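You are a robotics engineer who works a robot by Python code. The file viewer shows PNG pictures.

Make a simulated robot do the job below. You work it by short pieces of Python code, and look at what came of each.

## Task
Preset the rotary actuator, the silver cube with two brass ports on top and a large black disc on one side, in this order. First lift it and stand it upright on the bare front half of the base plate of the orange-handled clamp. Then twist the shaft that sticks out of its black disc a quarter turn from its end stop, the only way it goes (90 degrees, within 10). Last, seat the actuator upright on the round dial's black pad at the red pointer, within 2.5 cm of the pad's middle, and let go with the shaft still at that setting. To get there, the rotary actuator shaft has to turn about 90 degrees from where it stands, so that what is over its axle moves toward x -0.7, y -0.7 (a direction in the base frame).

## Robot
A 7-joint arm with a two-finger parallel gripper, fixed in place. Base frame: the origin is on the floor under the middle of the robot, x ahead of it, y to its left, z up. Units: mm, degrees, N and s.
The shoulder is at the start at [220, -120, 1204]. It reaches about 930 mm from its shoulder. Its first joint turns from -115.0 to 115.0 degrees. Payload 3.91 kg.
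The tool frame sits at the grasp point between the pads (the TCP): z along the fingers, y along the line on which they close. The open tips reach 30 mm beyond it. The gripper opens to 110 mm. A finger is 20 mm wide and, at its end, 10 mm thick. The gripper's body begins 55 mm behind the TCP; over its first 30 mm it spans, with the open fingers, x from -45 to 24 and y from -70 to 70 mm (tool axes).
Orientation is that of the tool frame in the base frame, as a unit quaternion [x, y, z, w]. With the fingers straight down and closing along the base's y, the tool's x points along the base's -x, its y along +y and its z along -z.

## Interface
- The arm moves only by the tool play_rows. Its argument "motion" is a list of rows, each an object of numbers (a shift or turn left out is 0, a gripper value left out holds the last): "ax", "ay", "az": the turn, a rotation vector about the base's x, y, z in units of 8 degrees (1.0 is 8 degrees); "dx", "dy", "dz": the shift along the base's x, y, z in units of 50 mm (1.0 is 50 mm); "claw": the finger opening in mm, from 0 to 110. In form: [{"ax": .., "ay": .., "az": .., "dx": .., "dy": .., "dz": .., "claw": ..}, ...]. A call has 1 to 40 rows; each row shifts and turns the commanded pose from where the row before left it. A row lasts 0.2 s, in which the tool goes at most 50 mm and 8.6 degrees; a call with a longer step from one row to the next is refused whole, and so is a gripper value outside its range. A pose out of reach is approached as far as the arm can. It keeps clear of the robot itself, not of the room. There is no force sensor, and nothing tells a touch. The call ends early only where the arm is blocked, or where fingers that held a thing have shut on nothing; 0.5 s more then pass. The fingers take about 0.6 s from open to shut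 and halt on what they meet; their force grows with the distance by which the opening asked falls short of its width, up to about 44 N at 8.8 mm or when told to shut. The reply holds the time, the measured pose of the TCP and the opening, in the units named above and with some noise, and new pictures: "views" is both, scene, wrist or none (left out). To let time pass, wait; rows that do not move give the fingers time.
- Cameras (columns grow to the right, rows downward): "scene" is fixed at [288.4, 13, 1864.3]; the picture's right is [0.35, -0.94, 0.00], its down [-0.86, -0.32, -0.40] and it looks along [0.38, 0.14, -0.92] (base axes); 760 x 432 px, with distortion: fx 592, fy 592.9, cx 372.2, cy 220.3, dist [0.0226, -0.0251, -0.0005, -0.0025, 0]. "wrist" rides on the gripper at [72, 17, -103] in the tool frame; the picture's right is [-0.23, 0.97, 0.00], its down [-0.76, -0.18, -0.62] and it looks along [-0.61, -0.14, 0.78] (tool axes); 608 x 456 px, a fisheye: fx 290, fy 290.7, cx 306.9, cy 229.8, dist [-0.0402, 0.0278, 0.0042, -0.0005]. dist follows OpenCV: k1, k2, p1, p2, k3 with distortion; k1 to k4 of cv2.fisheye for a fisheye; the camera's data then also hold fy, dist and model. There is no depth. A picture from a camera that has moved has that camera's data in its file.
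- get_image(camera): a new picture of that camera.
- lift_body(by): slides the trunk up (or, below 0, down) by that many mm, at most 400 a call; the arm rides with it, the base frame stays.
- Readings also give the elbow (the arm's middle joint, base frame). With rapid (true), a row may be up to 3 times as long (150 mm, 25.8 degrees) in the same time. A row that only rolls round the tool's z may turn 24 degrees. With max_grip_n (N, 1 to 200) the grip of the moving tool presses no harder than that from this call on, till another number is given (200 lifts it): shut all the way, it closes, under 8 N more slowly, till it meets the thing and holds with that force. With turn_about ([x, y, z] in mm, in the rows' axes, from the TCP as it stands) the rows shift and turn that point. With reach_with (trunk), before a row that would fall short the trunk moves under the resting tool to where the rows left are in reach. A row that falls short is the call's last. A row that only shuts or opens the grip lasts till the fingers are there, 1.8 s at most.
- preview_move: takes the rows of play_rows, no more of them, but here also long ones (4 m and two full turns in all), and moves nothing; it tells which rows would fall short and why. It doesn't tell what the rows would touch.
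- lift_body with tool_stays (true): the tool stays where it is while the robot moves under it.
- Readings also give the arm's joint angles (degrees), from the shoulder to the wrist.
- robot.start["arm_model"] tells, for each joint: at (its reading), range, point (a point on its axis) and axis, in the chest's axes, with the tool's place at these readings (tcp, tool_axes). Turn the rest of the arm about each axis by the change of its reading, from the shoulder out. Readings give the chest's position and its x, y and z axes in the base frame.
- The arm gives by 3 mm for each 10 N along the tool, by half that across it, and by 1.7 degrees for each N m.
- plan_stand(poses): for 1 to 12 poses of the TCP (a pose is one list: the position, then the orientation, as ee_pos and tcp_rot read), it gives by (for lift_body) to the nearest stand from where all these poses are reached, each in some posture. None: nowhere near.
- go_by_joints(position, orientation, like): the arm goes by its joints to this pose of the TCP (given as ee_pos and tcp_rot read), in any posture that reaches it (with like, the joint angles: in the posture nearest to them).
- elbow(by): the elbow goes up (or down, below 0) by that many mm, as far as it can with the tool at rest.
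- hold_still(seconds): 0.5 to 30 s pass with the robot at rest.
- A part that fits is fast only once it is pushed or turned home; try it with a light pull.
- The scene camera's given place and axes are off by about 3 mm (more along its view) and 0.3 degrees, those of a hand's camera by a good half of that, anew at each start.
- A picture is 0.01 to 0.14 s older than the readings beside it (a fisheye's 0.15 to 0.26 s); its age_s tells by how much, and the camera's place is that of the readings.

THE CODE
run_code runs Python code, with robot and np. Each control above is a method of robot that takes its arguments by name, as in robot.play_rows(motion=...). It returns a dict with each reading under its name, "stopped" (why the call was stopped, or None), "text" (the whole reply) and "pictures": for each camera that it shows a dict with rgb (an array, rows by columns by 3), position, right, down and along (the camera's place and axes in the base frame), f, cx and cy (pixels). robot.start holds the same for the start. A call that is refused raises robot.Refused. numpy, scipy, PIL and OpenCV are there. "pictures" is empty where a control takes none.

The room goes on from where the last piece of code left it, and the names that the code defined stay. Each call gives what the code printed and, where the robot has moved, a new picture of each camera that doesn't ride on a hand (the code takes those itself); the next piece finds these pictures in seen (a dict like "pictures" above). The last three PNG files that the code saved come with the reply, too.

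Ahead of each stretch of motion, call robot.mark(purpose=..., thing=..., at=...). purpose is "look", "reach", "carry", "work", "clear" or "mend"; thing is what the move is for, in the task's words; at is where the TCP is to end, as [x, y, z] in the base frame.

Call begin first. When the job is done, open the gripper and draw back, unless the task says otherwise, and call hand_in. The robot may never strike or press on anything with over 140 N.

Request:
begin()

```text
The code runs in /workdir/runs/start0.
time: 0.0
ee_pos: [542.1, -122.5, 1309.7]
tcp_rot: [0.0, 1.0, 0.001, 0.0]
width: 109.8
joint angles: [17.5, -7.6, 15.4, 116.0, 2.1, 71.3, -2.8]
elbow: [209.6, -104.4, 1586.0]
trunk travel left (down, up): [-779.0, 211.0]
chest position: [221.3, -0.5, 1203.8]
chest axes: [[1.0, 0.0002, -0.0007], [-0.0002, 1.0, 0.0005], [0.0007, -0.0005, 1.0]]
at 0 s; pictures: scene
```

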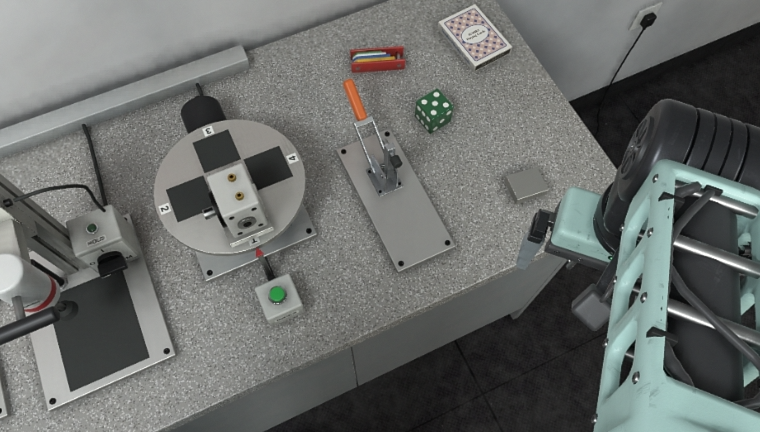

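```python
from PIL import Image
import cv2
s=robot.start
for k,v in s.items():
    if k!='pictures': print(k, v)
for c,p in s['pictures'].items():
    print(c,{k:v for k,v in p.items() if k!='rgb'})
def crop(rgb,x0,y0,x1,y1,k,name):
    im=Image.fromarray(np.asarray(rgb).astype(np.uint8)).crop((x0,y0,x1,y1)).resize((int((x1-x0)*k),int((y1-y0)*k)),Image.LANCZOS); im.save(name)
sc=robot.get_image(camera='scene')
wr=robot.get_image(camera='wrist')
print(wr.keys())
w0=wr['pictures']['wrist']; s0=sc['pictures']['scene']
print({k:v for k,v in w0.items() if k!='rgb'})
crop(s0['rgb'],140,100,340,300,5,'a.png')
crop(s0['rgb'],300,60,500,290,5,'b.png')
crop(w0['rgb'],0,0,608,456,2,'w.png')
```

```text
stopped None
text time: 0.0
ee_pos: [542.1, -122.5, 1309.7]
tcp_rot: [0.0, 1.0, 0.001, 0.0]
width: 109.8
joint angles: [17.5, -7.6, 15.4, 116.0, 2.1, 71.3, -2.8]
elbow: [209.6, -104.4, 1586.0]
trunk travel left (down, up): [-779.0, 211.0]
chest position: [221.3, -0.5, 1203.8]
chest axes: [[1.0, 0.0002, -0.0007], [-0.0002, 1.0, 0.0005], [0.0007, -0.0005, 1.0]]
time 0.0
ee_pos [542.1, -122.5, 1309.7]
tcp_rot [0.0, 1.0, 0.001, 0.0]
width 109.8
joint angles [17.5, -7.6, 15.4, 116.0, 2.1, 71.3, -2.8]
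elbow [209.6, -104.4, 1586.0]
trunk travel left (down, up) [-779.0, 211.0]
chest position [221.3, -0.5, 1203.8]
chest axes [[1.0, 0.0002, -0.0007], [-0.0002, 1.0, 0.0005], [0.0007, -0.0005, 1.0]]
arm_model {'at': [17.51, -7.6, 15.44, 116.01, 2.06, 71.31, -2.83], 'range': [[-112.0, 112.0], [-18.0, 155.0], [-147.0, 147.0], [2.0, 147.0], [-164.0, 164.0], [-115.0, 115.0], [-172.0, 172.0]], 'point': [[-0.7, -119.5, -99.6], [-0.8, -119.4, 0.4], [-15.3, -114.8, 113.9], [-11.5, -105.3, 383.5], [103.2, -109.7, 384.9], [321.0, -120.7, 311.4], [321.0, -120.8, 241.4]], 'axis': [[0.0007, -0.0005, -1.0], [0.3008, 0.9537, -0.0003], [-0.1268, 0.0403, 0.9911], [0.0384, 0.9986, -0.0357], [0.9464, -0.0478, -0.3195], [0.0499, 0.9988, -0.0016], [0.001, -0.0016, -1.0]], 'slides': [False, False, False, False, False, False, False], 'tcp': [321.2, -121.0, 106.4], 'tool_axes': [[-1.0, 0.0006, -0.001], [0.0006, 1.0, -0.0016], [0.001, -0.0016, -1.0]]}
scene {'position': array([ 288.4,   13. , 1864.3]), 'right': array([ 0.3458, -0.9383,  0.    ]), 'down': array([-0.8596, -0.3168, -0.401 ]), 'along': array([ 0.3762,  0.1387, -0.9161]), 'f': 592.0, 'cx': 372.2, 'cy': 220.3, 'fy': 592.9, 'dist': array([ 0.0226, -0.0251, -0.0005, -0.0025,  0.    ]), 'model': 'radial', 'age_s': 0.094}
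wrist {'position': array([ 471.1, -104.5, 1413.1]), 'right': array([ 0.2278,  0.9738, -0.    ]), 'down': array([ 0.7622, -0.1783,  0.6223]), 'along': array([ 0.6059, -0.1417, -0.7829]), 'f': 290.0, 'cx': 306.9, 'cy': 229.8, 'fy': 290.7, 'dist': array([-0.0402,  0.0278,  0.0042, -0.0005]), 'model': 'fisheye', 'age_s': 0.179}
dict_keys(['stopped', 'text', 'taken', 'pictures'])
{'position': array([ 471.1, -104.5, 1413.1]), 'right': array([ 0.2278,  0.9738, -0.    ]), 'down': array([ 0.7622, -0.1783,  0.6223]), 'along': array([ 0.6059, -0.1417, -0.7829]), 'f': 290.0, 'cx': 306.9, 'cy': 229.8, 'fy': 290.7, 'dist': array([-0.0402,  0.0278,  0.0042, -0.0005]), 'model': 'fisheye', 'age_s': 0.179}
at 0 s; pictures: a.png, b.png, w.png
```

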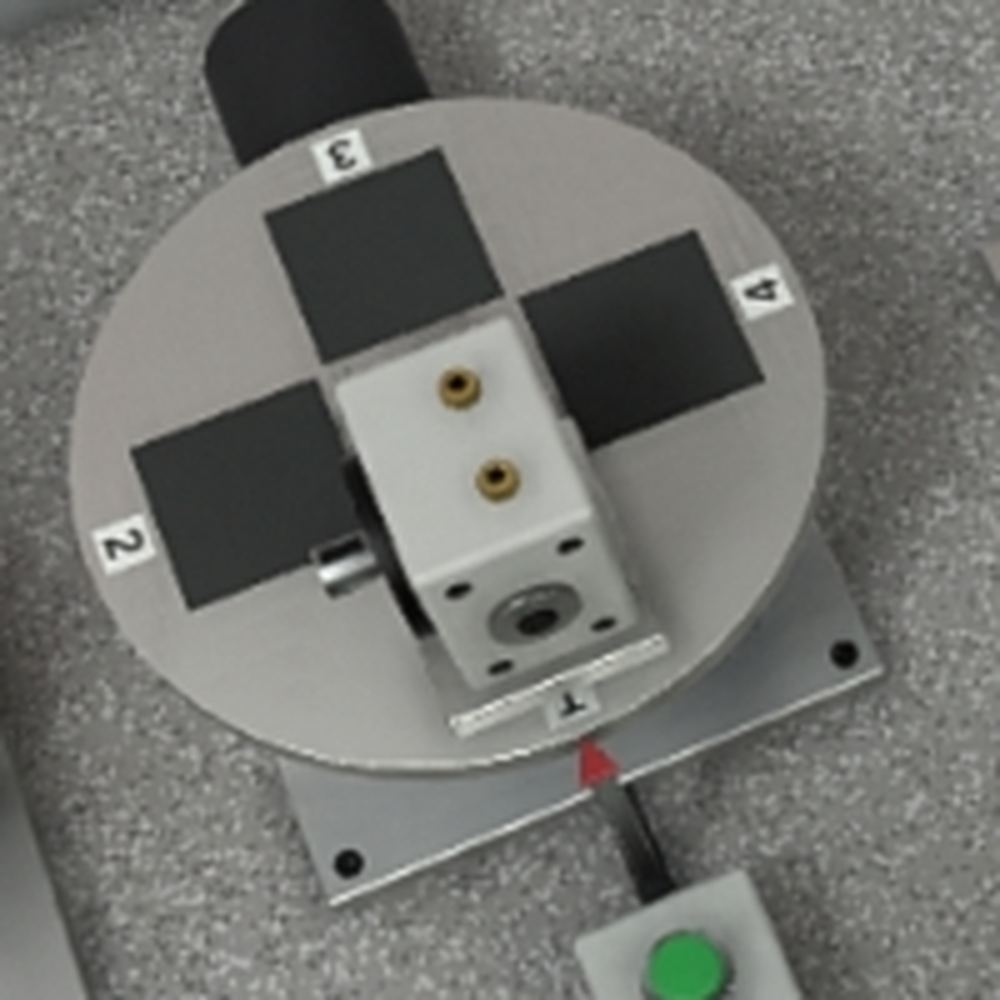

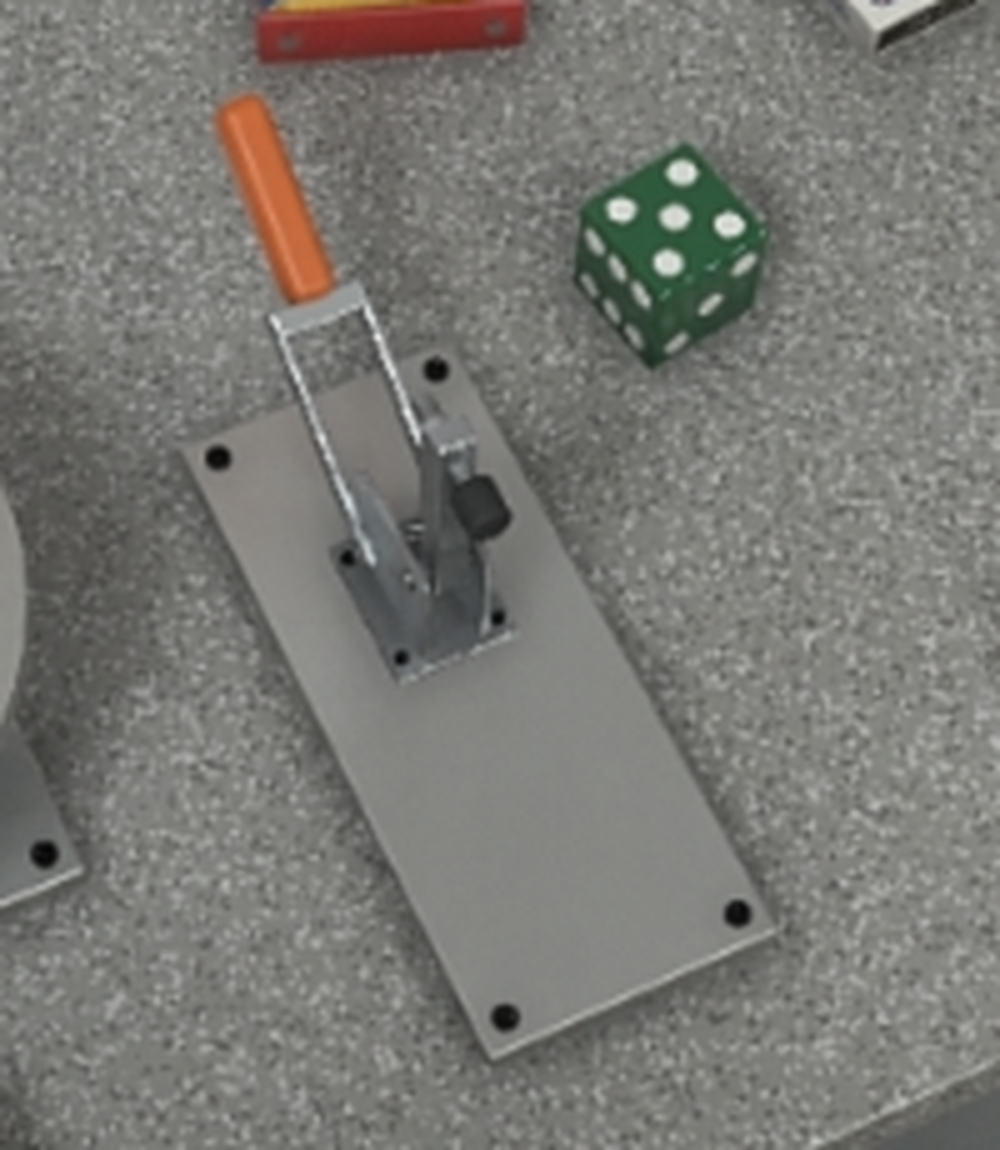

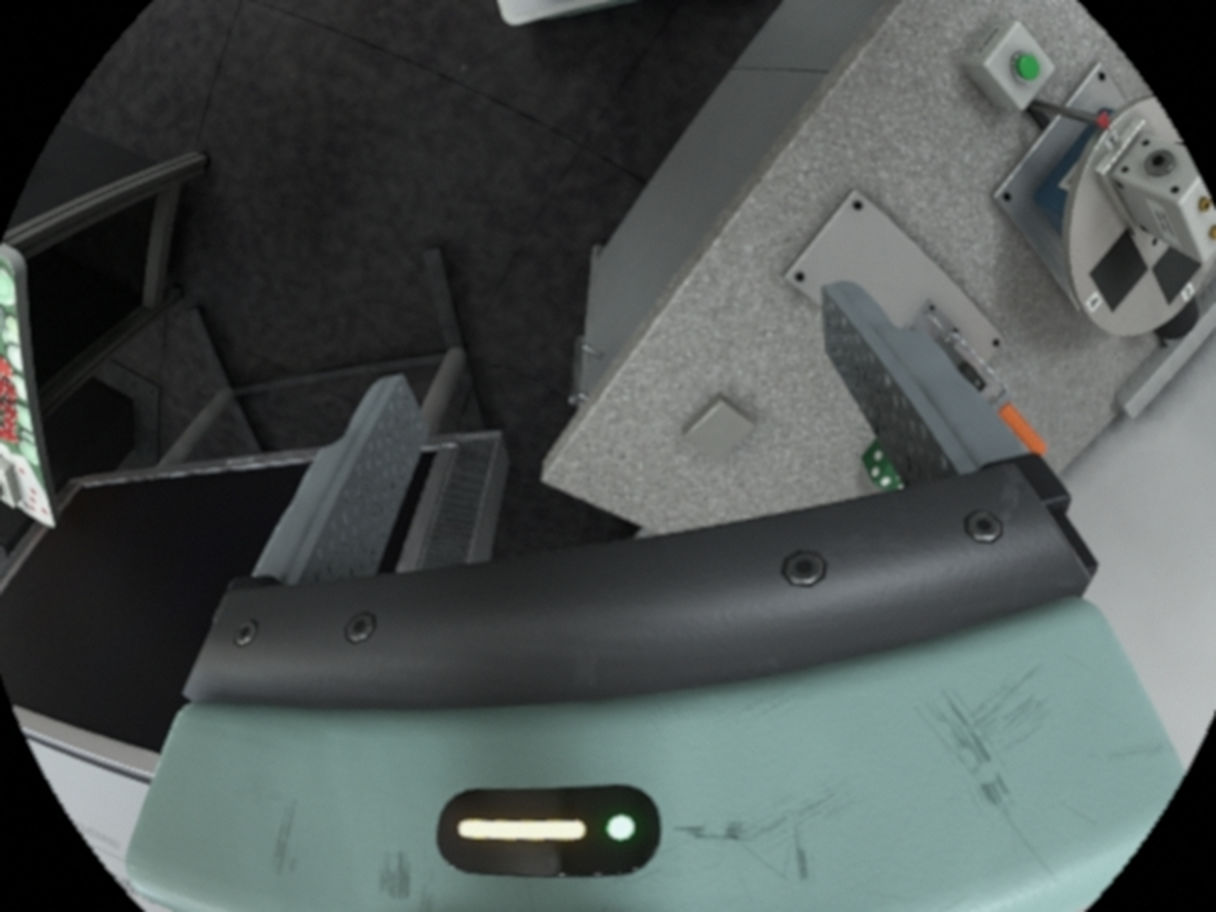

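```python
from scipy.spatial.transform import Rotation as Rot
def Kmat(p): return np.array([[p['f'],0,p['cx']],[0,p['fy'],p['cy']],[0,0,1.]])
def Rcam(p):
    M=np.array([p['right'],p['down'],p['along']],float).T
    u,_,vt=np.linalg.svd(M); return u@vt
def ray(p,uv):
    pt=np.array(uv,float).reshape(1,1,2)
    if p['model']=='fisheye':
        x=(uv[0]-p['cx'])/p['f']; y=(uv[1]-p['cy'])/p['fy']; td=np.hypot(x,y); k=p['dist']; t=td
        for _ in range(30):
            t=td/(1+k[0]*t**2+k[1]*t**4+k[2]*t**6+k[3]*t**8)
        d=np.array([x/td*np.sin(t),y/td*np.sin(t),np.cos(t)])
    else:
        n=cv2.undistortPoints(pt,Kmat(p),np.array(p['dist'],float))[0,0]; d=np.array([n[0],n[1],1.])
    d=Rcam(p)@d
    return np.array(p['position'],float),d/np.linalg.norm(d)
def proj(p,X):
    X=np.atleast_2d(np.array(X,float)); c=(X-np.array(p['position']))@Rcam(p)
    if p['model']=='fisheye':
        r=np.hypot(c[:,0],c[:,1]); t=np.arctan2(r,c[:,2]); k=p['dist']
        td=t*(1+k[0]*t**2+k[1]*t**4+k[2]*t**6+k[3]*t**8)
        return np.c_[p['cx']+p['f']*td*c[:,0]/r,p['cy']+p['fy']*td*c[:,1]/r]
    return cv2.projectPoints(c,np.zeros(3),np.zeros(3),Kmat(p),np.array(p['dist'],float))[0][:,0]
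def onz(p,uv,z):
    o,d=ray(p,uv); return o+d*(z-o[2])/d[2]
def tri(*obs):
    A=np.zeros((3,3));b=np.zeros(3);rs=[]
    for p,uv in obs:
        o,d=ray(p,uv);M=np.eye(3)-np.outer(d,d);A+=M;b+=M@o;rs.append((o,d,M))
    X=np.linalg.solve(A,b)
    return X.round(1),[round(float(np.linalg.norm(M@(X-o))),1) for o,d,M in rs]
def C(x0,y0,k): return lambda u,v:(x0+(u+.5)/k-.5,y0+(v+.5)/k-.5)
A_=C(140,100,5);B_=C(300,60,5);W_=C(0,0,2)
np.set_printoptions(suppress=True,precision=2)
print('clamp screw FL',tri((s0,B_(505,1018)),(w0,W_(857,205))))
print('clamp screw FR',tri((s0,B_(737,913)),(w0,W_(799,276))))
print('clamp screw BL',tri((s0,B_(218,458)),(w0,W_(996,342))))
print('dial screw FR',tri((s0,A_(844,655)),(w0,W_(1006,196))))
print('dial screw FL',tri((s0,A_(348,863)),(w0,W_(1101,76))))
print('button',tri((s0,A_(686,968)),(w0,W_(1029,67))))
print('port1',tri((s0,A_(496,475)),(w0,W_(1206,204))))
print('label4',tri((s0,A_(761,291)),(w0,W_(1094,301))))
print('label3',tri((s0,A_(341,154)),(w0,W_(1188,293))))
print('end hole',tri((s0,A_(536,620)),(w0,W_(1157,160))))
print('pointer',tri((s0,A_(596,765)),(w0,W_(1103,121))))
# average several frames for less grain
def avg(cam,n=8):
    ps=[robot.get_image(camera=cam)['pictures'][cam] for _ in range(n)]
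    p=dict(ps[-1]); p['rgb']=np.mean([q['rgb'].astype(float) for q in ps],0).round().astype(np.uint8)
    for k in ['position','right','down','along']: p[k]=np.mean([q[k] for q in ps],0)
    return p
s0=avg('scene'); w0=avg('wrist')
crop(s0['rgb'],190,150,290,260,10,'a.png')
crop(w0['rgb'],480,10,608,190,6,'w.png')
crop(s0['rgb'],0,0,760,432,2,'b.png')
```

```text
clamp screw FL (array([617.5,  83.4, 923.3]), [0.1, 0.1])
clamp screw FR (array([681. ,  21.5, 920.9]), [0.7, 0.7])
clamp screw BL (array([785.9, 253. , 922.1]), [0.3, 0.3])
dial screw FR (array([619.7, 252.3, 921. ]), [0.1, 0.1])
dial screw FL (array([493.2, 378. , 922.5]), [0.5, 0.5])
button (array([488.4, 246. , 967.3]), [0.2, 0.2])
port1 (array([ 568. ,  315.6, 1115.6]), [0.0, 0.0])
label4 (array([ 695.4,  303.1, 1017. ]), [0.0, 0.0])
label3 (array([ 695.8,  454.3, 1018. ]), [1.3, 1.3])
end hole (array([ 546.9,  303.2, 1069.4]), [0.2, 0.2])
pointer (array([ 525.4,  283. , 1022.9]), [0.7, 0.7])
at 0 s; pictures: a.png, w.png, b.png
```

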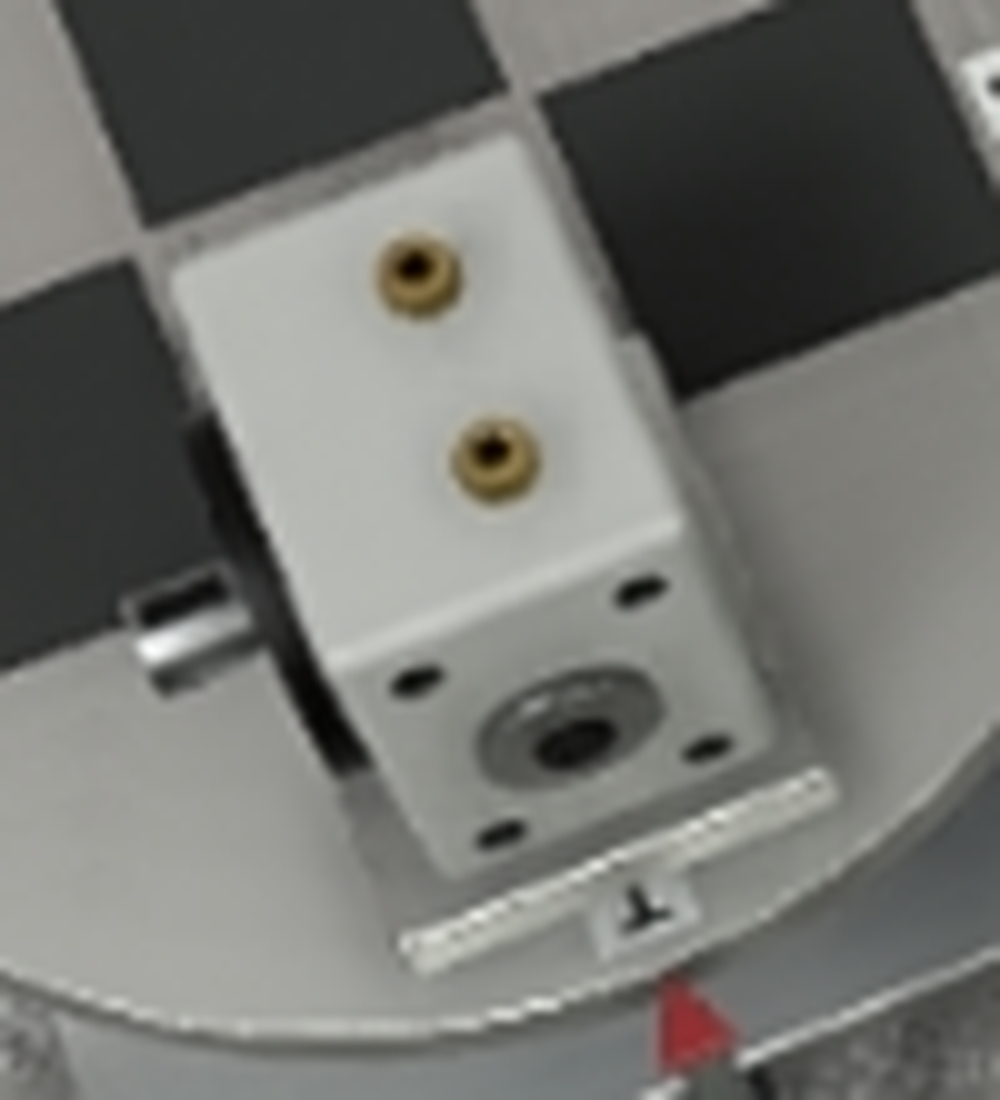

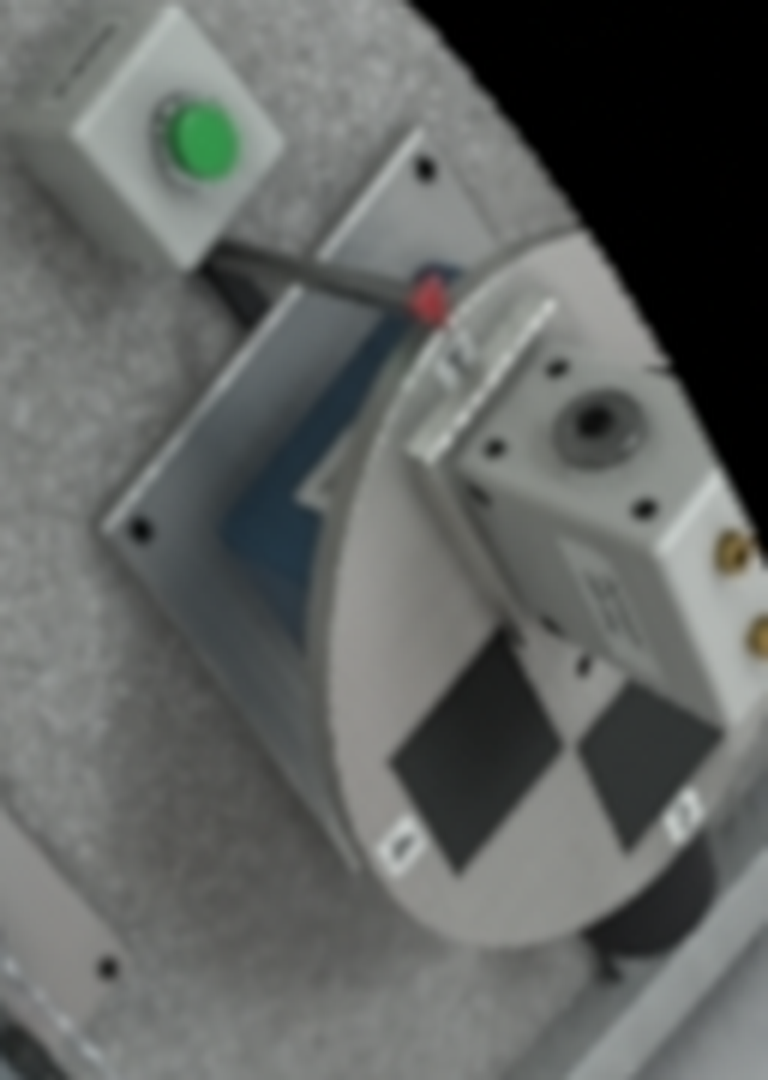

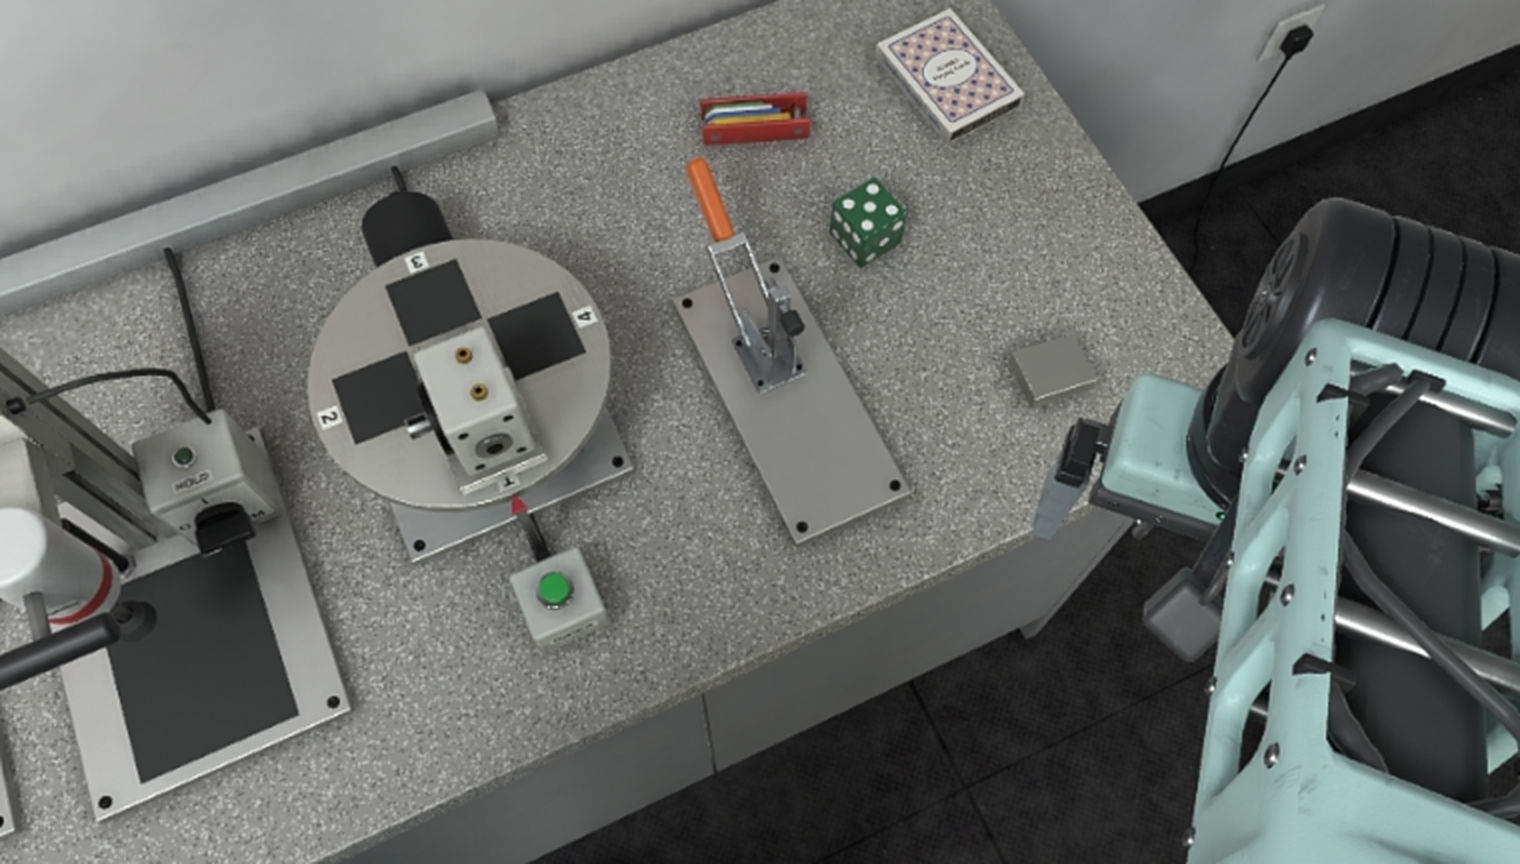

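```python
U=np.array([1,1,0])/2**.5;V=np.array([-1,1,0])/2**.5;Z=np.array([0,0,1.])
def uvz(X): X=np.array(X); return np.array([X@U,X@V,X[2]])
def xyz(u,v,z): return u*U+v*V+z*Z
A2=C(190,150,10);W2=C(480,10,6)
for n,a,b in [('top FR',(683,522),(660,550)),('hole TR',(640,591),(645,510)),('hole BR',(707,748),(495,447)),('hole BL',(500,834),(557,369)),('top BR',(515,133),(728,733)),('foot FR',(826,773),(428,460)),('foot FL',(405,943),(552,305)),('bottom FR',(772,745),(458,460)),('port',(492,452),(737,550))]:
    X,e=tri((s0,A2(*a)),(w0,W2(*b)));print(n,X,uvz(X),e)
for z in (1103,1106):
  for n,a in [('FR',(683,522)),('FL',(332,668)),('BL',(170,277)),('BR',(515,133))]:
    print(z,n,uvz(onz(s0,A2(*a),z)))
print('pads')
for a in [(265,213),(441,148),(503,294),(325,363),(519,298),(696,230),(765,379),(131,449),(190,610),(316,379)]:
    print(uvz(onz(s0,A_(*a),1017.5)))
print('labels')
for a in [(341,154),(761,291),(123,544),(572,705)]: print(uvz(onz(s0,A_(*a),1017.5)))
print('plate')
for a in [(495,1057),(778,928),(178,447),(452,346),(400,682),(516,633)]: print(uvz(onz(s0,B_(*a),921.5)))
print('shaft')
for a in [(125,603),(163,695),(225,565),(262,650)]: print(uvz(onz(s0,A2(*a),1067)))
print('foot', uvz(onz(s0,A2(645,335),1027)))
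```

```text
top FR [ 569.   287.7 1110.8] [ 605.78 -198.91 1110.8 ] [0.1, 0.1]
hole TR [ 561.7  293.1 1099.6] [ 604.43 -189.93 1099.6 ] [0.6, 0.6]
hole BR [ 561.3  293.4 1042.9] [ 604.36 -189.43 1042.9 ] [0.2, 0.2]
hole BL [ 538.2  316.6 1043. ] [ 604.43 -156.69 1043.  ] [0.5, 0.5]
top BR [ 619.5  337.6 1108.2] [ 676.77 -199.33 1108.2 ] [1.0, 1.0]
foot FR [ 568.3  279.  1030.1] [ 599.13 -204.57 1030.1 ] [0.4, 0.4]
foot FL [ 522.   327.7 1029. ] [ 600.83 -137.39 1029.  ] [1.1, 1.1]
bottom FR [ 567.6  287.  1034.8] [ 604.29 -198.41 1034.8 ] [0.1, 0.1]
port [ 567.8  315.8 1114.7] [ 624.8  -178.19 1114.7 ] [0.3, 0.3]
1103 FR [ 609.78 -198.92 1103.  ]
1103 FL [ 609.02 -146.41 1103.  ]
1103 BL [ 677.44 -145.52 1103.  ]
1103 BR [ 679.1  -198.66 1103.  ]
1106 FR [ 608.22 -198.9  1106.  ]
1106 FL [ 607.46 -146.6  1106.  ]
1106 BL [ 675.61 -145.71 1106.  ]
1106 BR [ 677.26 -198.64 1106.  ]
pads
[ 801.24 -139.95 1017.5 ]
[ 800.92 -200.81 1017.5 ]
[ 739.81 -200.65 1017.5 ]
[ 739.65 -140.07 1017.5 ]
[ 736.23 -204.87 1017.5 ]
[ 736.1  -266.46 1017.5 ]
[ 675.09 -266.54 1017.5 ]
[ 735.73  -74.51 1017.5 ]
[ 674.23  -74.68 1017.5 ]
[ 735.29 -135.6  1017.5 ]
labels
[ 812.51 -169.89 1017.5 ]
[ 705.79 -277.38 1017.5 ]
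[ 704.67  -62.49 1017.5 ]
[ 594.81 -171.03 1017.5 ]
plate
[ 485.19 -369.    921.5 ]
[ 486.34 -476.92  921.5 ]
[ 745.59 -365.74  921.5 ]
[ 742.62 -475.62  921.5 ]
[ 624.91 -399.14  921.5 ]
[ 625.14 -444.94  921.5 ]
shaft
[ 650.45 -119.94 1067.  ]
[ 633.96 -120.31 1067.  ]
[ 650.19 -135.27 1067.  ]
[ 634.79 -135.76 1067.  ]
foot [ 682.67 -205.33 1027.  ]
at 0 s; pictures: none, as the robot has not moved
```

```python
def frame(x,z):
    x=np.array(x,float);z=np.array(z,float);return Rot.from_matrix(np.array([x,np.cross(z,x),z]).T)
def rows_from(poses,p0,R0,claws=None):
    rows=[]
    for i,(p,R) in enumerate(poses):
        d=(np.array(p)-p0)/50; a=np.degrees((R*R0.inv()).as_rotvec())/8
        r=dict(dx=float(d[0]),dy=float(d[1]),dz=float(d[2]),ax=float(a[0]),ay=float(a[1]),az=float(a[2]))
        if claws is not None and claws[i] is not None: r['claw']=float(claws[i])
        rows.append(r);p0=np.array(p);R0=R
    return rows
def ease(n,ramp=0.3):
    t=(np.arange(n)+.5)/n; v=np.minimum(1,np.minimum(t,1-t)/ramp); s=np.cumsum(v); return s/s[-1]
def slerp(R0,R1,t): return Rot.from_rotvec((R1*R0.inv()).as_rotvec()*t)*R0
def line(p0,R0,p1,R1,n): return [(p0+(p1-p0)*t,slerp(R0,R1,t)) for t in ease(n)]
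Rg=frame(V,-Z); Rp=frame(-U,-Z)
P=np.array(s['ee_pos']);R=Rot.from_quat(s['tcp_rot'])
print('table edge',[uvz(onz(s0,a,913)) for a in [(353,343),(500,272),(200,418)]])
print('grey sq',uvz(onz(s0,(527,184),925)))
print('drill handle',[uvz(onz(s0,(57,314),z)) for z in (1100,1200,1300)])
print('clamp tip',tri((s0,B_(482,507)),(w0,W_(970,375))))
sh=xyz(500,-422,973)
def tw(a,back=15,c=None):
    c=sh if c is None else c
    Q=Rot.from_rotvec(U*np.radians(a)); return (c+Q.apply(Z*back),Q*Rp)
poses=[(xyz(640.5,-171,1190),Rg),(xyz(640.5,-171,1117),Rg),(xyz(640.5,-171,1160),Rg),(xyz(545,-422,1130),Rp),(xyz(545,-422,1021),Rp),tw(0,40),tw(-30),tw(0),tw(30),tw(60),tw(70),tw(0,40),(xyz(545,-422,1021),Rp)]
print(robot.preview_move(motion=rows_from(poses,P,R))['text'])
print(robot.plan_stand(poses=[list(map(float,p))+list(map(float,r.as_quat())) for p,r in poses[:12]])['text'])
```

```text
table edge [array([ 408.92, -251.19,  913.  ]), array([ 414.2 , -525.45,  913.  ]), array([402.63,   6.5 , 913.  ])]
grey sq [ 534.85 -646.69  925.  ]
drill handle [array([ 568.02,   95.44, 1100.  ]), array([ 521.58,   57.47, 1200.  ]), array([ 475.15,   19.51, 1300.  ])]
clamp tip (array([ 730.9,  136.1, 1050.8]), [0.3, 0.3])
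every row is in reach
by: 0.0
at 0 s; pictures: scene
```

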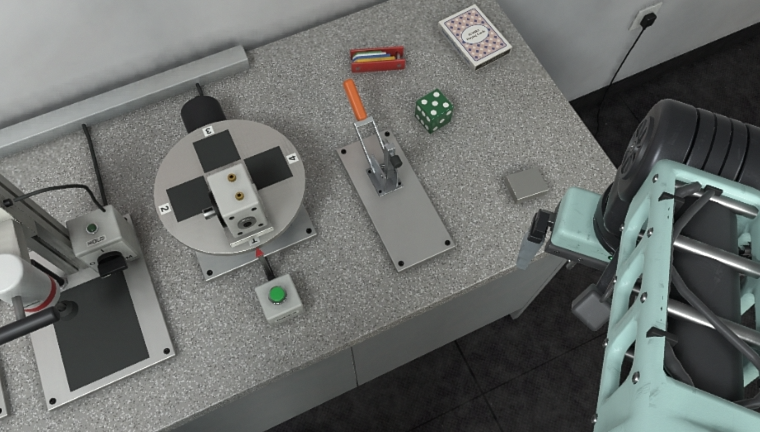

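```python
cmdP=P.copy();cmdR=R
def play(poses,claws=None,**kw):
    global cmdP,cmdR,last
    rows=rows_from(poses,cmdP,cmdR,claws)
    last=robot.play_rows(motion=rows,**kw)
    cmdP,cmdR=np.array(poses[-1][0]),poses[-1][1]
    print(last['text'])
    m=np.array(last['ee_pos']);mr=Rot.from_quat(last['tcp_rot'])
    print('stopped',last['stopped'],'uvz',uvz(m),'err',uvz(m-cmdP),'rot err',uvz(np.degrees((mr*cmdR.inv()).as_rotvec())))
    return last
def bez(pts,t):
    pts=[np.array(p,float) for p in pts]
    while len(pts)>1: pts=[a+(b-a)*t for a,b in zip(pts,pts[1:])]
    return pts[0]
def curve(pts,R0,R1,n,r0=0,r1=1,ramp=.3):
    ts=np.linspace(0,1,400);X=np.array([bez(pts,t) for t in ts]);L=np.r_[0,np.cumsum(np.linalg.norm(np.diff(X,axis=0),axis=1))];L/=L[-1]
    return [(bez(pts,np.interp(e,L,ts)),slerp(R0,R1,np.clip((e-r0)/(r1-r0),0,1))) for e in ease(n,ramp)]
G=xyz(640.5,-171,1117)
robot.mark(purpose='reach',thing='rotary actuator',at=[float(v) for v in G])
pre=xyz(640.5,-171,1185)
play(curve([cmdP,pre+Z*90,pre],cmdR,Rg,16))
w1=avg('wrist');crop(w1['rgb'],0,0,608,456,2,'w.png')
```

```text
time: 4.3
ee_pos: [573.6, 332.9, 1184.4]
tcp_rot: [0.382, 0.924, -0.001, 0.001]
width: 109.8
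joint angles: [-33.0, 38.2, 31.1, 79.4, -20.3, 68.0, 111.3]
elbow: [429.7, 41.2, 1485.9]
joints allow a turn about the tool's z of: [90.0, -310.0]
trunk travel left (down, up): [-779.0, 211.0]
chest position: [220.4, 0.2, 1204.1]
chest axes: [[1.0, 0.0, -0.0009], [0.0, 1.0, -0.0001], [0.0009, 0.0001, 1.0]]
stopped None uvz [ 640.99 -170.2  1184.4 ] err [ 0.49  0.8  -0.6 ] rot err [-0.15  0.06  0.08]
at 4 s; pictures: scene, w.png
```

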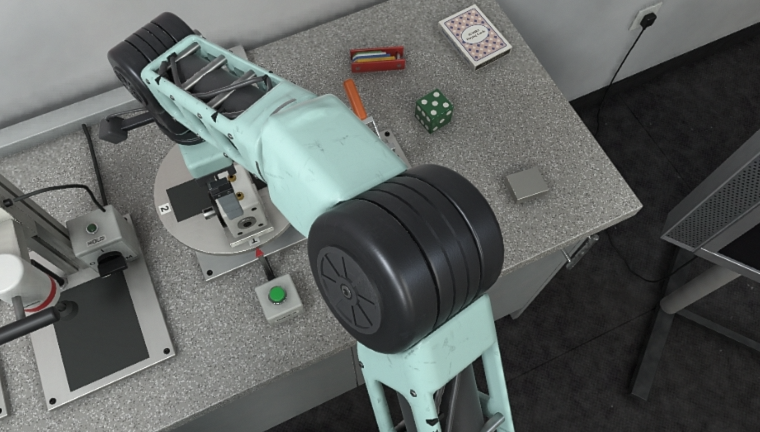

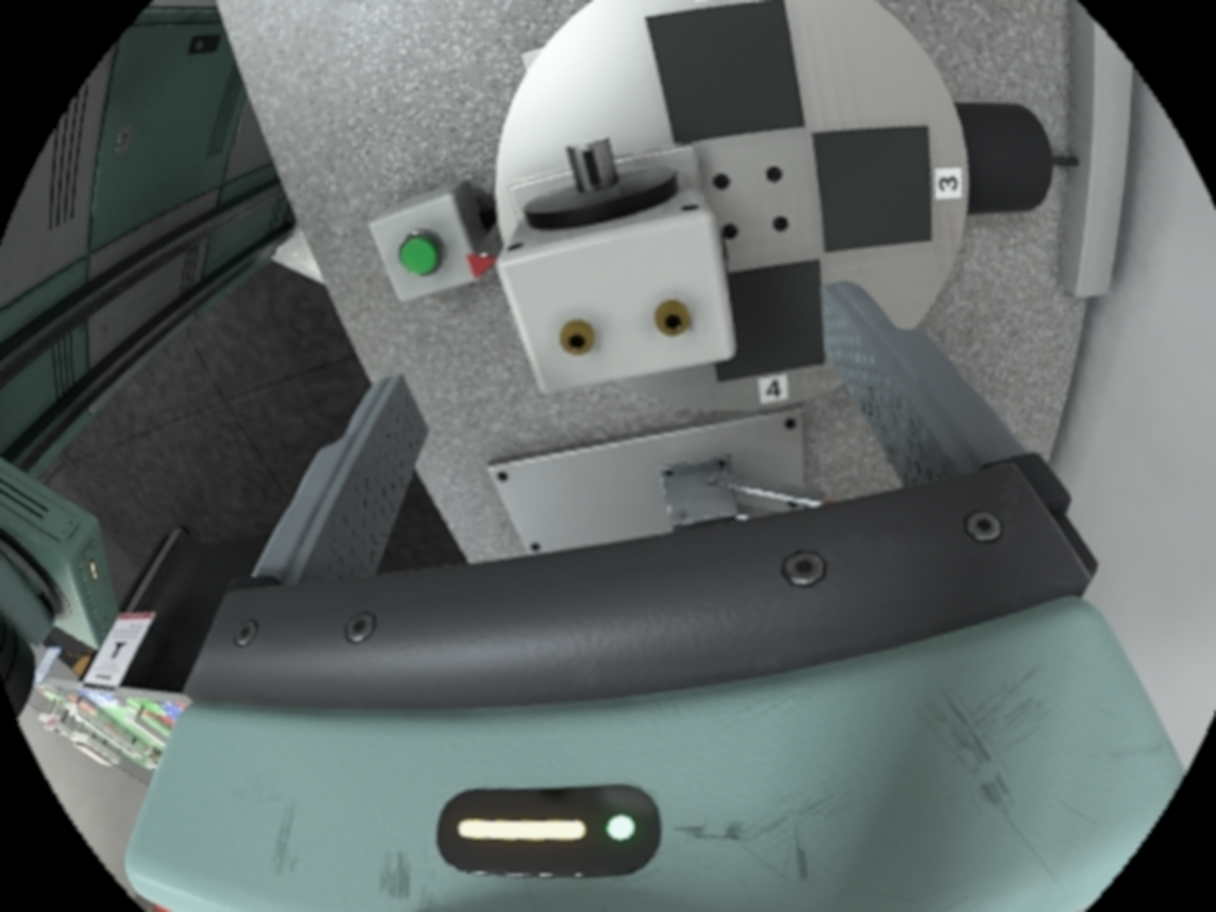

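```python
crop(w1['rgb'],230,55,390,210,7,'w.png')
print('ports',[ (uvz(X),e) for X,e in [tri((s0,A2(492,452)),(w0,W2(737,550)),(w1,W_(577,341))),tri((s0,A2(413,267)),(w1,W_(673,321)))]])
print('lab4',[ (uvz(X),e) for X,e in [tri((s0,A_(761,291)),(w0,W_(1094,301)),(w1,W_(773,389))),tri((w0,W_(1094,301)),(w1,W_(773,389)))]])
print('lab3',[ (uvz(X),e) for X,e in [tri((s0,A_(341,154)),(w0,W_(1188,293)),(w1,W_(948,184))),tri((w0,W_(1188,293)),(w1,W_(948,184)))]])
print('screw',[ (uvz(X),e) for X,e in [tri((s0,B_(505,1018)),(w0,W_(857,205)),(w1,W_(502,476))),tri((w0,W_(857,205)),(w1,W_(502,476)))]])
```

```text
ports [(array([ 626.28, -178.12, 1113.5 ]), [0.5, 0.9, 1.0]), (array([ 659.52, -178.54, 1112.1 ]), [0.7, 0.7])]
lab4 [(array([ 708.17, -277.4 , 1015.2 ]), [1.0, 0.6, 1.1]), (array([ 708.66, -277.19, 1015.4 ]), [0.7, 0.7])]
lab3 [(array([ 816.71, -169.85, 1015.3 ]), [2.2, 1.1, 1.3]), (array([ 818.33, -169.78, 1015.2 ]), [0.1, 0.1])]
screw [(array([ 496.74, -377.81,  920.2 ]), [0.6, 0.4, 0.2]), (array([ 496.95, -377.45,  920.4 ]), [0.0, 0.0])]
at 4 s; pictures: w.png
```

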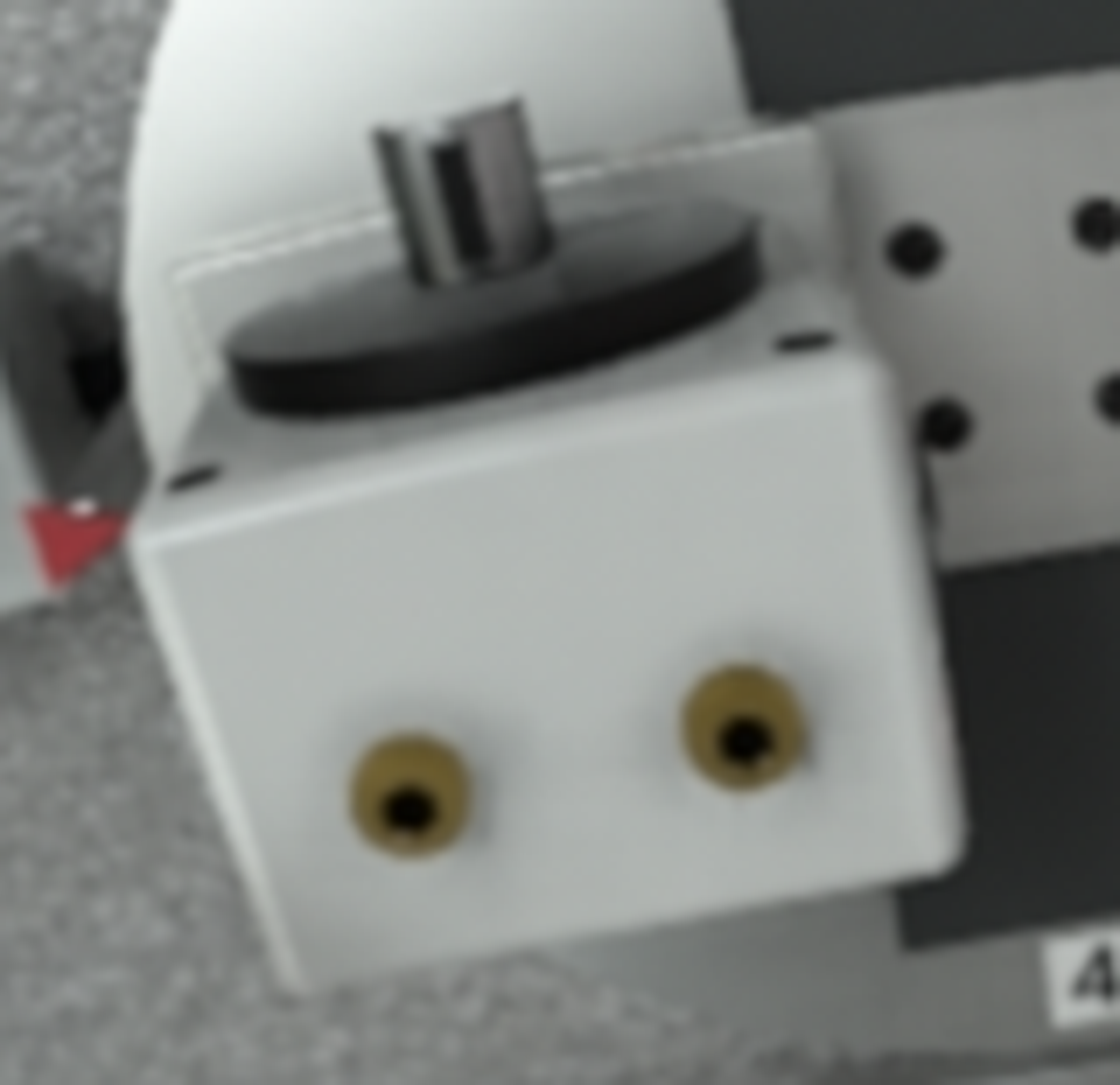

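```python
from scipy.optimize import least_squares
W3=C(230,55,7)
def blob(p,uv,r=3):
    g=p['rgb'].astype(float).mean(2);u,v=uv
    for _ in range(5):
        yy,xx=np.mgrid[int(round(v))-r-1:int(round(v))+r+2,int(round(u))-r-1:int(round(u))+r+2]
        m=(xx-u)**2+(yy-v)**2<=(r+.5)**2; a=g[yy,xx]; w=np.clip(np.percentile(a[m],70)-a,0,None)*m
        u,v=(w*xx).sum()/w.sum(),(w*yy).sum()/w.sum()
    return (u,v)
cams={'s0':s0,'w0':w0,'w1':w1}
obs={
 'cFL':{'s0':blob(s0,B_(505,1018),4),'w0':blob(w0,W_(857,205)),'w1':blob(w1,W_(502,476))},
 'cFR':{'s0':blob(s0,B_(737,913),4),'w0':blob(w0,W_(799,276)),'w1':W_(535,546)},
 'cBL':{'s0':blob(s0,B_(218,458),4),'w0':blob(w0,W_(996,342)),'w1':blob(w1,W_(790,423))},
 'dFR':{'s0':blob(s0,A_(844,655),4),'w0':blob(w0,W_(1006,196))},
 'dFL':{'s0':blob(s0,A_(348,863),4),'w0':blob(w0,W_(1101,76))},
 'btn':{'s0':A_(686,966),'w0':W2(205,139),'w1':W_(419,255)},
 'l4':{'s0':A_(761,291),'w0':W2(403,847),'w1':W_(773,389)},
 'l3':{'s0':A_(341,154),'w0':W2(683,817),'w1':W_(948,184)},
 'port1':{'s0':A2(492,452),'w0':W2(737,550),'w1':W3(409,808)},
 'port2':{'s0':A2(413,267),'w1':W3(745,741)},
 'p4a':{'s0':A_(696,230),'w0':W2(459,878),'w1':W_(825,363)},
 'p4b':{'s0':A_(765,379),'w0':W2(389,762),'w1':W_(718,381)},
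 'p4c':{'s0':A2(538,97),'w0':W2(565,745),'w1':W_(820,260)},
 'p3a':{'s0':A_(441,148),'w0':W2(628,855),'w1':W_(931,240)},
 'p3b':{'s0':A2(511,92),'w0':W2(577,745),'w1':W_(826,252)},
 'p3c':{'s0':A2(148,230),'w1':W_(813,133)},
 'p3d':{'s0':A_(265,213),'w1':W_(929,126)},
 'p2a':{'s0':A2(132,256),'w1':W_(805,126)},
 'p2b':{'s0':A_(190,610),'w1':W_(646,17)},
 'tFR':{'s0':A2(683,522),'w0':W2(660,550),'w1':W3(292,995)},
 'tBR':{'s0':A2(515,133),'w0':W2(728,733),'w1':W3(965,865)},
 'tFL':{'s0':A2(332,668),'w1':W3(135,545)},
 'tBL':{'s0':A2(170,277),'w1':W3(880,372)},
 'fFL':{'s0':A2(405,943),'w0':W2(552,305),'w1':W3(172,272)},
 'key':{'s0':A2(182,600),'w1':W3(463,205)},
 'boss':{'s0':A2(574,741),'w0':W2(595,420)},
}
def adj(p,x,kind):
    q=dict(p);Rc=Rcam(p);Rn=Rc@Rot.from_rotvec(np.radians(x[3:])).as_matrix()
    q['position']=np.array(p['position'])+Rc@x[:3];q['right'],q['down'],q['along']=Rn.T;return q
def BA(cams,obs):
    names=list(obs);X0=np.array([tri(*[(cams[c],uv) for c,uv in obs[n].items()])[0] for n in names])
    wn=[c for c in cams if c[0]=='w']
    def mk(x):
        cs={c:adj(p,x[:6] if c[0]=='s' else x[6:12],c) for c,p in cams.items()}
        for i,c in enumerate(wn): cs[c]=adj(cs[c],x[12+6*i:18+6*i],c)
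        return cs
    k=12+6*len(wn)
    sig=np.r_[3,3,5,.3,.3,.3,1.7,1.7,2.5,.18,.18,.18,np.tile([.4,.4,.4,.06,.06,.06],len(wn))]
    def f(x):
        cs=mk(x);X=x[k:].reshape(-1,3);r=[x[:k]/sig]
        for n,Xi in zip(names,X):
            for c,uv in obs[n].items(): r.append((proj(cs[c],Xi)[0]-uv)/(0.7 if n[0] in 'tfk' else 0.3))
        return np.concatenate(r)
    o=least_squares(f,np.r_[np.zeros(k),X0.ravel()])
    cov=np.linalg.inv(o.jac.T@o.jac);sd=np.sqrt(np.diag(cov))
    print('cost',o.cost,len(o.fun)-len(o.x),'scene',o.x[:6],'wrist',o.x[6:12],sd[6:12])
    pts=dict(zip(names,o.x[k:].reshape(-1,3)))
    for n,d in zip(names,sd[k:].reshape(-1,3)): print(n,uvz(pts[n]),d)
    return mk(o.x),pts,o.x[:6],o.x[6:12]
cs,pts,xs,xw=BA(cams,obs)
for a in [(372,130),(521,93),(415,285),(557,245)]: print('shaft',uvz(onz(cs['w1'],W3(*a),1067)))
for a in [(225,355),(757,215),(243,400),(764,270)]: print('disc',uvz(onz(cs['w1'],W3(*a),1067)))
```

```text
cost 20.265105942393546 56 scene [ 2.08  0.84 -2.42  0.19 -0.2   0.35] wrist [ 0.27  0.41  1.12 -0.05  0.14  0.17] [1.31 1.52 1.99 0.14 0.11 0.11]
cFL [ 499.16 -377.45  921.83] [1.52 1.35 2.53]
cFR [ 499.2  -466.26  921.16] [1.46 1.29 2.68]
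cBL [ 739.28 -377.62  921.83] [1.36 1.31 2.7 ]
dFR [ 621.11 -259.5   921.1 ] [1.66 1.7  3.11]
dFL [620.96 -80.03 921.91] [1.79 2.   3.  ]
btn [ 523.8  -169.98  964.42] [1.69 1.53 2.23]
l4 [ 709.76 -277.95 1017.78] [1.33 1.32 2.35]
l3 [ 817.86 -170.59 1017.79] [1.5  1.61 2.62]
port1 [ 628.02 -178.4  1115.66] [1.43 1.37 2.1 ]
port2 [ 660.28 -178.05 1116.93] [1.44 1.37 2.18]
p4a [ 740.96 -266.7  1017.87] [1.34 1.34 2.39]
p4b [ 679.25 -266.52 1017.58] [1.35 1.33 2.31]
p4c [ 741.29 -205.04 1017.6 ] [1.41 1.43 2.42]
p3a [ 806.36 -201.   1018.09] [1.46 1.51 2.54]
p3b [ 744.7  -201.13 1017.84] [1.41 1.44 2.43]
p3c [ 744.77 -139.38 1017.53] [1.55 1.58 2.87]
p3d [ 808.8  -139.84 1015.36] [1.85 1.82 3.51]
p2a [ 741.23 -135.54 1017.68] [1.55 1.59 2.86]
p2b [ 679.25  -73.93 1018.1 ] [1.62 1.65 2.53]
tFR [ 609.66 -198.85 1110.61] [1.48 1.44 2.22]
tBR [ 679.87 -199.64 1109.49] [1.48 1.41 2.34]
tFL [ 609.52 -147.49 1110.9 ] [1.55 1.51 2.44]
tBL [ 678.88 -146.92 1109.98] [1.6  1.47 2.87]
fFL [ 603.33 -136.45 1030.59] [1.64 1.57 2.43]
key [ 644.36 -128.87 1081.33] [1.58 1.52 2.8 ]
boss [ 604.03 -172.11 1070.89] [1.53 1.56 2.42]
shaft [ 636.06 -120.6  1067.  ]
shaft [ 652.25 -120.36 1067.  ]
shaft [ 636.15 -138.91 1067.  ]
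shaft [ 652.08 -138.02 1067.  ]
disc [ 613.89 -141.35 1067.  ]
disc [ 673.8  -139.07 1067.  ]
disc [ 614.35 -147.03 1067.  ]
disc [ 673.33 -145.43 1067.  ]
at 4 s; pictures: none, as the robot has not moved
```

```python
G=xyz(643.7,-171.5,1118)
robot.mark(purpose='reach',thing='rotary actuator',at=[float(v) for v in G])
ps=line(cmdP,cmdR,G,Rg,6)
play(ps+[(G,Rg)],[104,98,92,88,88,88,0])
def wrist():
    return adj(avg('wrist'),xw,'w')
def scene():
    return adj(avg('scene'),xs,'s')
w2=wrist();crop(w2['rgb'],0,0,608,456,2,'w.png');crop(w2['rgb'],210,70,370,230,7,'a.png')
g_meas=(np.array(last['ee_pos']),Rot.from_quat(last['tcp_rot']))
```

```text
time: 7.0
ee_pos: [576.9, 335.8, 1118.4]
tcp_rot: [0.382, 0.924, -0.004, -0.002]
width: 71.9
joint angles: [-34.2, 42.7, 28.6, 83.1, -21.9, 60.2, 112.3]
elbow: [443.3, 53.9, 1465.0]
joints allow a turn about the tool's z of: [110.0, -310.0]
trunk travel left (down, up): [-779.0, 211.0]
chest position: [220.4, 0.3, 1204.1]
chest axes: [[1.0, 0.0, -0.0009], [0.0, 1.0, -0.0001], [0.0009, 0.0001, 1.0]]
stopped None uvz [ 645.38 -170.48 1118.4 ] err [1.68 1.02 0.4 ] rot err [0.04 0.51 0.08]
at 7 s; pictures: scene, w.png, a.png
```

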